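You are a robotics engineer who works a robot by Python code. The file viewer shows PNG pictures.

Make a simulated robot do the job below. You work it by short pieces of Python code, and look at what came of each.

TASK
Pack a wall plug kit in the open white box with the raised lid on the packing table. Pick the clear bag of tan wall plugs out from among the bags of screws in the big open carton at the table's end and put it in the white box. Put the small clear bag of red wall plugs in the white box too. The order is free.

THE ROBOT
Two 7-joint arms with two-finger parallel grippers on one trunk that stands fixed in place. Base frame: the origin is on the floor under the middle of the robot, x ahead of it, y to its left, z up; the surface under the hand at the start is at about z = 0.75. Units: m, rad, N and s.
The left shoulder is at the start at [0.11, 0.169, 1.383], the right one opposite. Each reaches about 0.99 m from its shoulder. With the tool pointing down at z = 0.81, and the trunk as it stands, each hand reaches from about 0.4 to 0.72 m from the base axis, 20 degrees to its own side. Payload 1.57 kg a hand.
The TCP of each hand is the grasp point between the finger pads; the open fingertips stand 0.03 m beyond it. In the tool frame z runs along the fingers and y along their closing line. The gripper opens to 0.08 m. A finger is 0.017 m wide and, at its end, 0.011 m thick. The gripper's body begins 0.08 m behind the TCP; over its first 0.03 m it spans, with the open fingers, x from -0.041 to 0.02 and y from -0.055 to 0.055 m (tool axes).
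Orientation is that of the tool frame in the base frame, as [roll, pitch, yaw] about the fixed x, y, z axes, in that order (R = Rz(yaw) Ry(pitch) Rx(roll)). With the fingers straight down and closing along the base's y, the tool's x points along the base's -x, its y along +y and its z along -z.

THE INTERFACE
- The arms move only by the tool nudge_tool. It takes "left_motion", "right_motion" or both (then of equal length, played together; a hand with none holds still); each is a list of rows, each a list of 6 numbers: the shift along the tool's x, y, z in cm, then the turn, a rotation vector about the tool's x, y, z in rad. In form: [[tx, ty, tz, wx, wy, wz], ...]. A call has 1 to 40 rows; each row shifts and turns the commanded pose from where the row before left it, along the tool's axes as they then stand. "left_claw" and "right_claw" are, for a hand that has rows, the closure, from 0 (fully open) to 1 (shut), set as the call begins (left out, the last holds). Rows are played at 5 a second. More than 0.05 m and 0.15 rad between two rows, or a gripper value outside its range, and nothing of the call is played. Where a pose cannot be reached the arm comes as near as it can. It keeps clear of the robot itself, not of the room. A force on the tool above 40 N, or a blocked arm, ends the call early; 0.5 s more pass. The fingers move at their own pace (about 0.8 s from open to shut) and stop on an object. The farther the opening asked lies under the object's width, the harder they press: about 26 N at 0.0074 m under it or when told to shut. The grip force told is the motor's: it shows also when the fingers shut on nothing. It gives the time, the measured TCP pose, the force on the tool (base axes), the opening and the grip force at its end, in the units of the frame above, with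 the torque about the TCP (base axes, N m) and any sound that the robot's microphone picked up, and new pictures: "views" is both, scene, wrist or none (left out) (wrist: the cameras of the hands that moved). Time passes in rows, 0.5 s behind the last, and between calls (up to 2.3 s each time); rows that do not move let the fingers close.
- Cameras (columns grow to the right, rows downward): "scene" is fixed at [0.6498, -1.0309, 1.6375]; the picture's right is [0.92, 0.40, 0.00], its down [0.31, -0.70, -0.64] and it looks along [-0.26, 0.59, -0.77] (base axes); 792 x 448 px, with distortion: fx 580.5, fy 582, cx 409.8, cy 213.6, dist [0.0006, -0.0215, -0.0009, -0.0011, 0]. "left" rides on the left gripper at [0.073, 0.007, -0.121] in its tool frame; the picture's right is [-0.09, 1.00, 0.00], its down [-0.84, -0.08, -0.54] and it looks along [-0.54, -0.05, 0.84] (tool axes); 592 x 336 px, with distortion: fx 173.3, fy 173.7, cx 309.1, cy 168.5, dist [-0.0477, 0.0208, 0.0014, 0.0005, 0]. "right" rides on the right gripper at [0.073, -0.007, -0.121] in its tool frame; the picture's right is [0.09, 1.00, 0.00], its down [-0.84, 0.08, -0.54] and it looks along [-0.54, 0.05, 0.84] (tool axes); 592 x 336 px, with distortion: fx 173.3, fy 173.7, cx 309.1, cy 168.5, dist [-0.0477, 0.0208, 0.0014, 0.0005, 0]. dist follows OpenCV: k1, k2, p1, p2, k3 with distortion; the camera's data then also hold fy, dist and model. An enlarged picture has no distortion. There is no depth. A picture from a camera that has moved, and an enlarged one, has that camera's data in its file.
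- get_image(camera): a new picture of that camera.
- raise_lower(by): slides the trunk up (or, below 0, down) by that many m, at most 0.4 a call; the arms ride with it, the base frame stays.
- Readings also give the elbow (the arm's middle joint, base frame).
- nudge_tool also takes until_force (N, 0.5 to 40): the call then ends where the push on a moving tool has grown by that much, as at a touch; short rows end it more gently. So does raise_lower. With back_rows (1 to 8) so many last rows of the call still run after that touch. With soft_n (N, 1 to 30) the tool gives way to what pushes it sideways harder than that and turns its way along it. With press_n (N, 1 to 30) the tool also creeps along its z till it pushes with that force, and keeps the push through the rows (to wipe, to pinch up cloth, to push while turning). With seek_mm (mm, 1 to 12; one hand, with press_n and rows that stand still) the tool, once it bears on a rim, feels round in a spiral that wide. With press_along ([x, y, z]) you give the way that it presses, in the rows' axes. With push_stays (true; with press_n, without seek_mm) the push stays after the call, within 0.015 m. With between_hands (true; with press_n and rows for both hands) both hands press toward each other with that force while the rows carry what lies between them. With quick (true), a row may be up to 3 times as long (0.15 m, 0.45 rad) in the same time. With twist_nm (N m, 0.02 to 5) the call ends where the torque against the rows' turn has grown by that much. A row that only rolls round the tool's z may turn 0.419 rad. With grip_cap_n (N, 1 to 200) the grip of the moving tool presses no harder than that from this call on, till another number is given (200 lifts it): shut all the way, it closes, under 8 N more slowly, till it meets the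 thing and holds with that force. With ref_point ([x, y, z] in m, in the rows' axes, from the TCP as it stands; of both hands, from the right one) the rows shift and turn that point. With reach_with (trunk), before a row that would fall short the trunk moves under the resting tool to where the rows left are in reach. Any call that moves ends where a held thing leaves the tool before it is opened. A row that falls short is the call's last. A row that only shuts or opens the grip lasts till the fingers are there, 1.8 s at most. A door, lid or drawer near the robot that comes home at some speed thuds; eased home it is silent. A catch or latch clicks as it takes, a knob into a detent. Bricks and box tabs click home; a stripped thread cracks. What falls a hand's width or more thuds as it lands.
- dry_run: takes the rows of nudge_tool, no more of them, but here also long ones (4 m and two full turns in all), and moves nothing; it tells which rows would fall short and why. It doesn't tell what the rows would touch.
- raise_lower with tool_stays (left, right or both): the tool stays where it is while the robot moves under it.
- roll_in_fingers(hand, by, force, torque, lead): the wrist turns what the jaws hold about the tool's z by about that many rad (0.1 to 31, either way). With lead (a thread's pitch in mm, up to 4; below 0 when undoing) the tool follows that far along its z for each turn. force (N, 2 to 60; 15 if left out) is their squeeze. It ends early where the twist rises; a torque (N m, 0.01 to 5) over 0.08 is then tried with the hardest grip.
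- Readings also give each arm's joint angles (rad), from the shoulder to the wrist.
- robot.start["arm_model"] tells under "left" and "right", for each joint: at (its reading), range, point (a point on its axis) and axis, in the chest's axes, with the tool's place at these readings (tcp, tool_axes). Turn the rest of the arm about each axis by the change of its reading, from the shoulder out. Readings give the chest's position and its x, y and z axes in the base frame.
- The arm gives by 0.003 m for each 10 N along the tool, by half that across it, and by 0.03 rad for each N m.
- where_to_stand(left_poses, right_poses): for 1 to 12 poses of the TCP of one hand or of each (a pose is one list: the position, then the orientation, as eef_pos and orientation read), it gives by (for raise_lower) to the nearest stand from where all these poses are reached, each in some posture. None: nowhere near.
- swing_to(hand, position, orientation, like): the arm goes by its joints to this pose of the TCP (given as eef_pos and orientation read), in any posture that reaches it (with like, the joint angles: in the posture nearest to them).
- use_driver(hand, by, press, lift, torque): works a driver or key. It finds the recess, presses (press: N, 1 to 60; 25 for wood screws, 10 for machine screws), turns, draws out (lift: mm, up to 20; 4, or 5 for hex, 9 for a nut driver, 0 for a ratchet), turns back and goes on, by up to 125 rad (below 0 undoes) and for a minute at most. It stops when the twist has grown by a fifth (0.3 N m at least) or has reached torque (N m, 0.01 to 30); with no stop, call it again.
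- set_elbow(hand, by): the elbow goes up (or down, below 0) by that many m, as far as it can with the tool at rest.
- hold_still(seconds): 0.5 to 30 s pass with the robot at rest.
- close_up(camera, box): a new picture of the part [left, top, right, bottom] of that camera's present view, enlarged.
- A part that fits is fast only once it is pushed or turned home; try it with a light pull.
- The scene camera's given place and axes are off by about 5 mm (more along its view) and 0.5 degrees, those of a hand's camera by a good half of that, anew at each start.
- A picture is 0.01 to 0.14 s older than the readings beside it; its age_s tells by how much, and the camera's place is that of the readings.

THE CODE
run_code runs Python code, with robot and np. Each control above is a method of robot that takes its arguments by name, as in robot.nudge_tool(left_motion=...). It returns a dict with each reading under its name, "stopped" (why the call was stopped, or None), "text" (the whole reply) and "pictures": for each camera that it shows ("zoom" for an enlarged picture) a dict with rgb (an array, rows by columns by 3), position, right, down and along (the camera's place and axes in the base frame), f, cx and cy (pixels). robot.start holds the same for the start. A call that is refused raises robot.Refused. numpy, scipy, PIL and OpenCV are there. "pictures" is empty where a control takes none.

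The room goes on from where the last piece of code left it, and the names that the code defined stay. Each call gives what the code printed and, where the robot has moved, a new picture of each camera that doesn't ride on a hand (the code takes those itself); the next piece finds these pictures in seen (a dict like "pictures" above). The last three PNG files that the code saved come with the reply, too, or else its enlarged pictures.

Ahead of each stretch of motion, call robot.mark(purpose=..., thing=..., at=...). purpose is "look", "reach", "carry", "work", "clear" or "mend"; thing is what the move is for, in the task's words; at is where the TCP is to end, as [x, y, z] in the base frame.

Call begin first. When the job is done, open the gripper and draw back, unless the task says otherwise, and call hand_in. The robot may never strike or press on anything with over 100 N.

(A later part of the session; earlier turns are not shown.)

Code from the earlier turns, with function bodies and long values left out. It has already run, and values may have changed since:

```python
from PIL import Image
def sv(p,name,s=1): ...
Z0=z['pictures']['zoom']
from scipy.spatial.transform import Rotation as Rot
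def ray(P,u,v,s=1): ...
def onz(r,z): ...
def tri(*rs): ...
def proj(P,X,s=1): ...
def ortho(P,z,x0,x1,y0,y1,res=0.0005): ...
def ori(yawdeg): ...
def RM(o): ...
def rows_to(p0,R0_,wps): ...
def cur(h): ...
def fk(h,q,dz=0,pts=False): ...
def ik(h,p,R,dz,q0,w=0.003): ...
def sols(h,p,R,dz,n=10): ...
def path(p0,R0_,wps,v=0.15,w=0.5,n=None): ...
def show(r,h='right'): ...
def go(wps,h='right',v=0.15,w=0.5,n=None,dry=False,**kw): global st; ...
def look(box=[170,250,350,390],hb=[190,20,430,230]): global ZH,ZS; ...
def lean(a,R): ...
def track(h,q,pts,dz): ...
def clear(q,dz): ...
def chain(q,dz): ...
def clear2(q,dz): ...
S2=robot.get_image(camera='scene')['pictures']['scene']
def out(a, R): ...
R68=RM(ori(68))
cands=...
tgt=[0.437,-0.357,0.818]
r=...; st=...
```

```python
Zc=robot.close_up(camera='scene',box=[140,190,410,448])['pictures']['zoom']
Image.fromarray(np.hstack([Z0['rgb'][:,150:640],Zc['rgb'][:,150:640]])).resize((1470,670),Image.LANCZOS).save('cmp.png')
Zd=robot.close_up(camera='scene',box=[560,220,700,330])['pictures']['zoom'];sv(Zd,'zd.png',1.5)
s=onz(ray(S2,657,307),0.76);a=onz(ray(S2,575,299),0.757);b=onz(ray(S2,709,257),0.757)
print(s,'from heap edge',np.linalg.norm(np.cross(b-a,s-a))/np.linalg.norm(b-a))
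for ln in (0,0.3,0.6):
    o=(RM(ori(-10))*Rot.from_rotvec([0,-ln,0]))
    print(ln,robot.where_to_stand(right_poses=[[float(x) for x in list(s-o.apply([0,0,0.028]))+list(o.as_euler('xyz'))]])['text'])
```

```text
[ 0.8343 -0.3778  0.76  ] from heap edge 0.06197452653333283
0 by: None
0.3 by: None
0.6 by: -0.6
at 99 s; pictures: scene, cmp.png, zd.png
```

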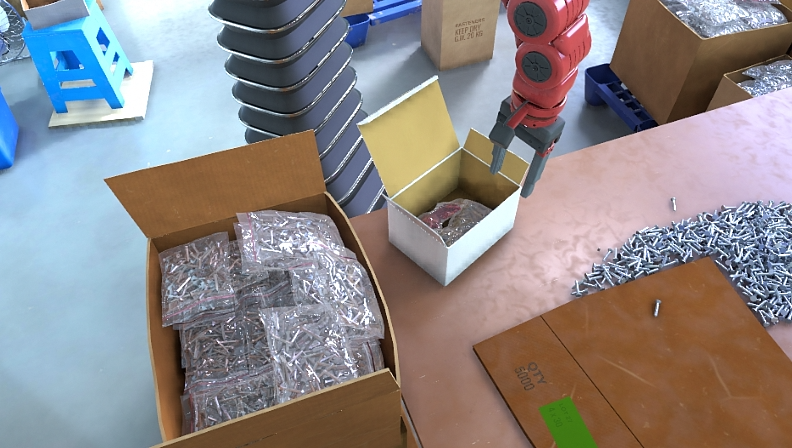

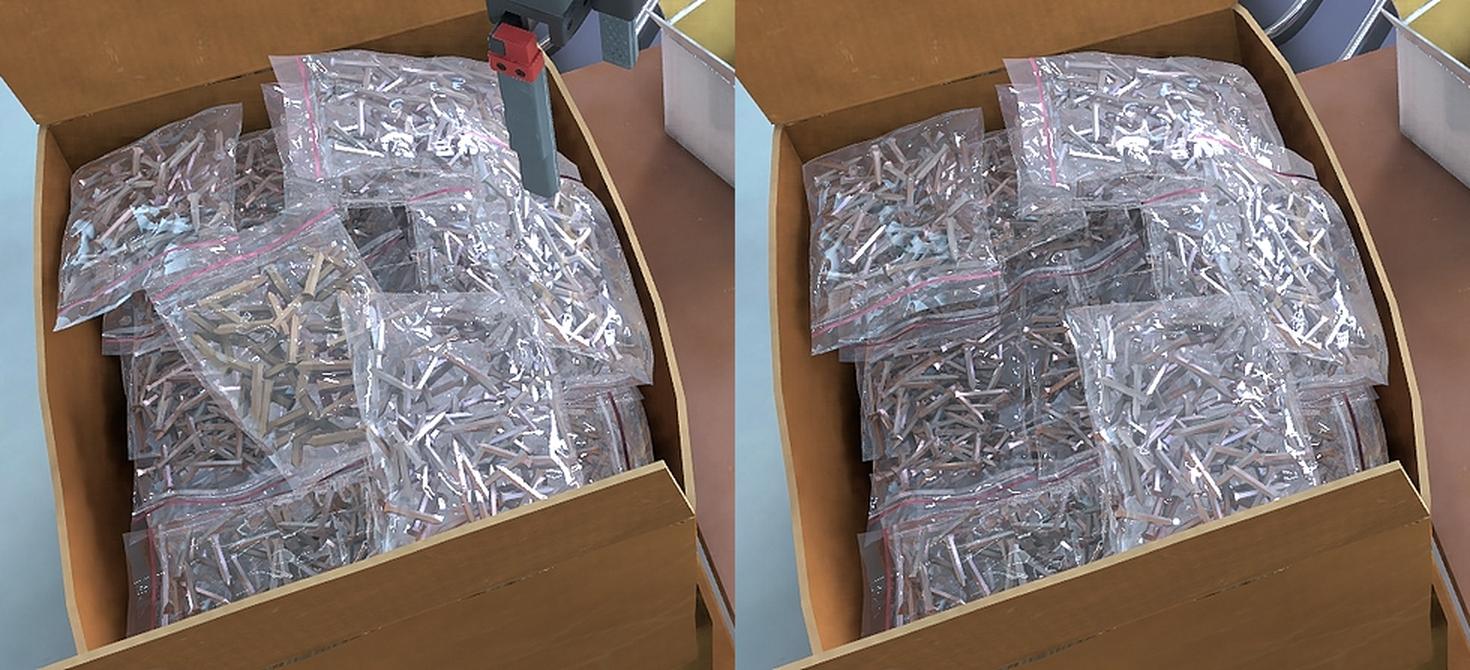

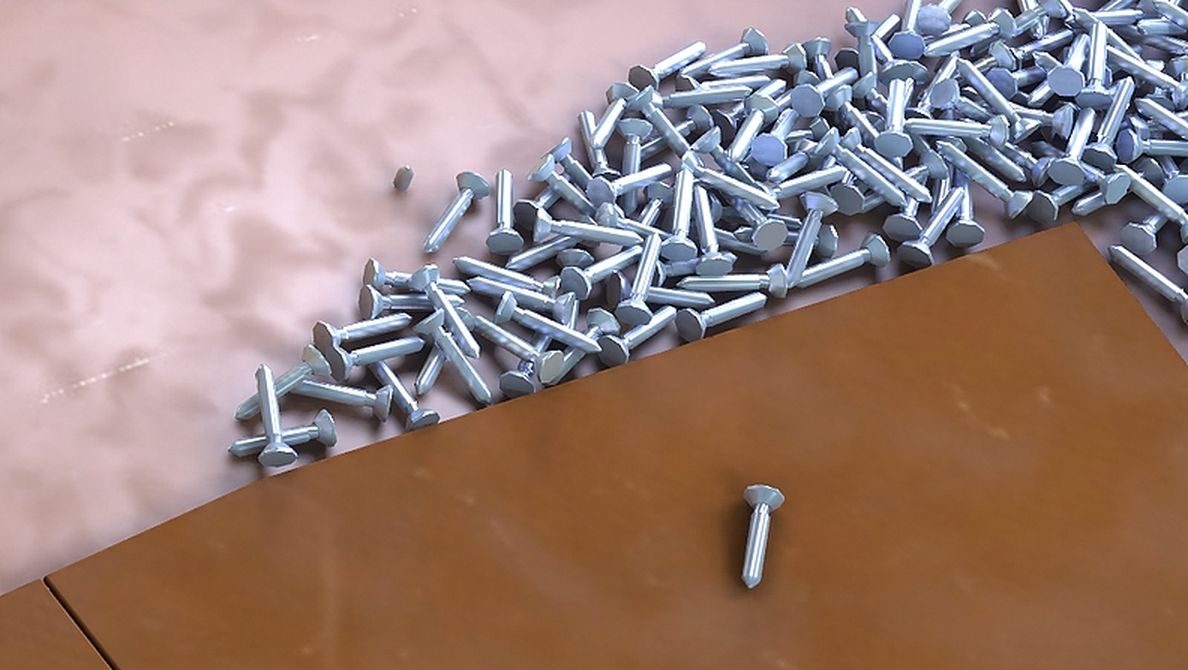

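Request:
hand_in()

```text
Handed in.
```

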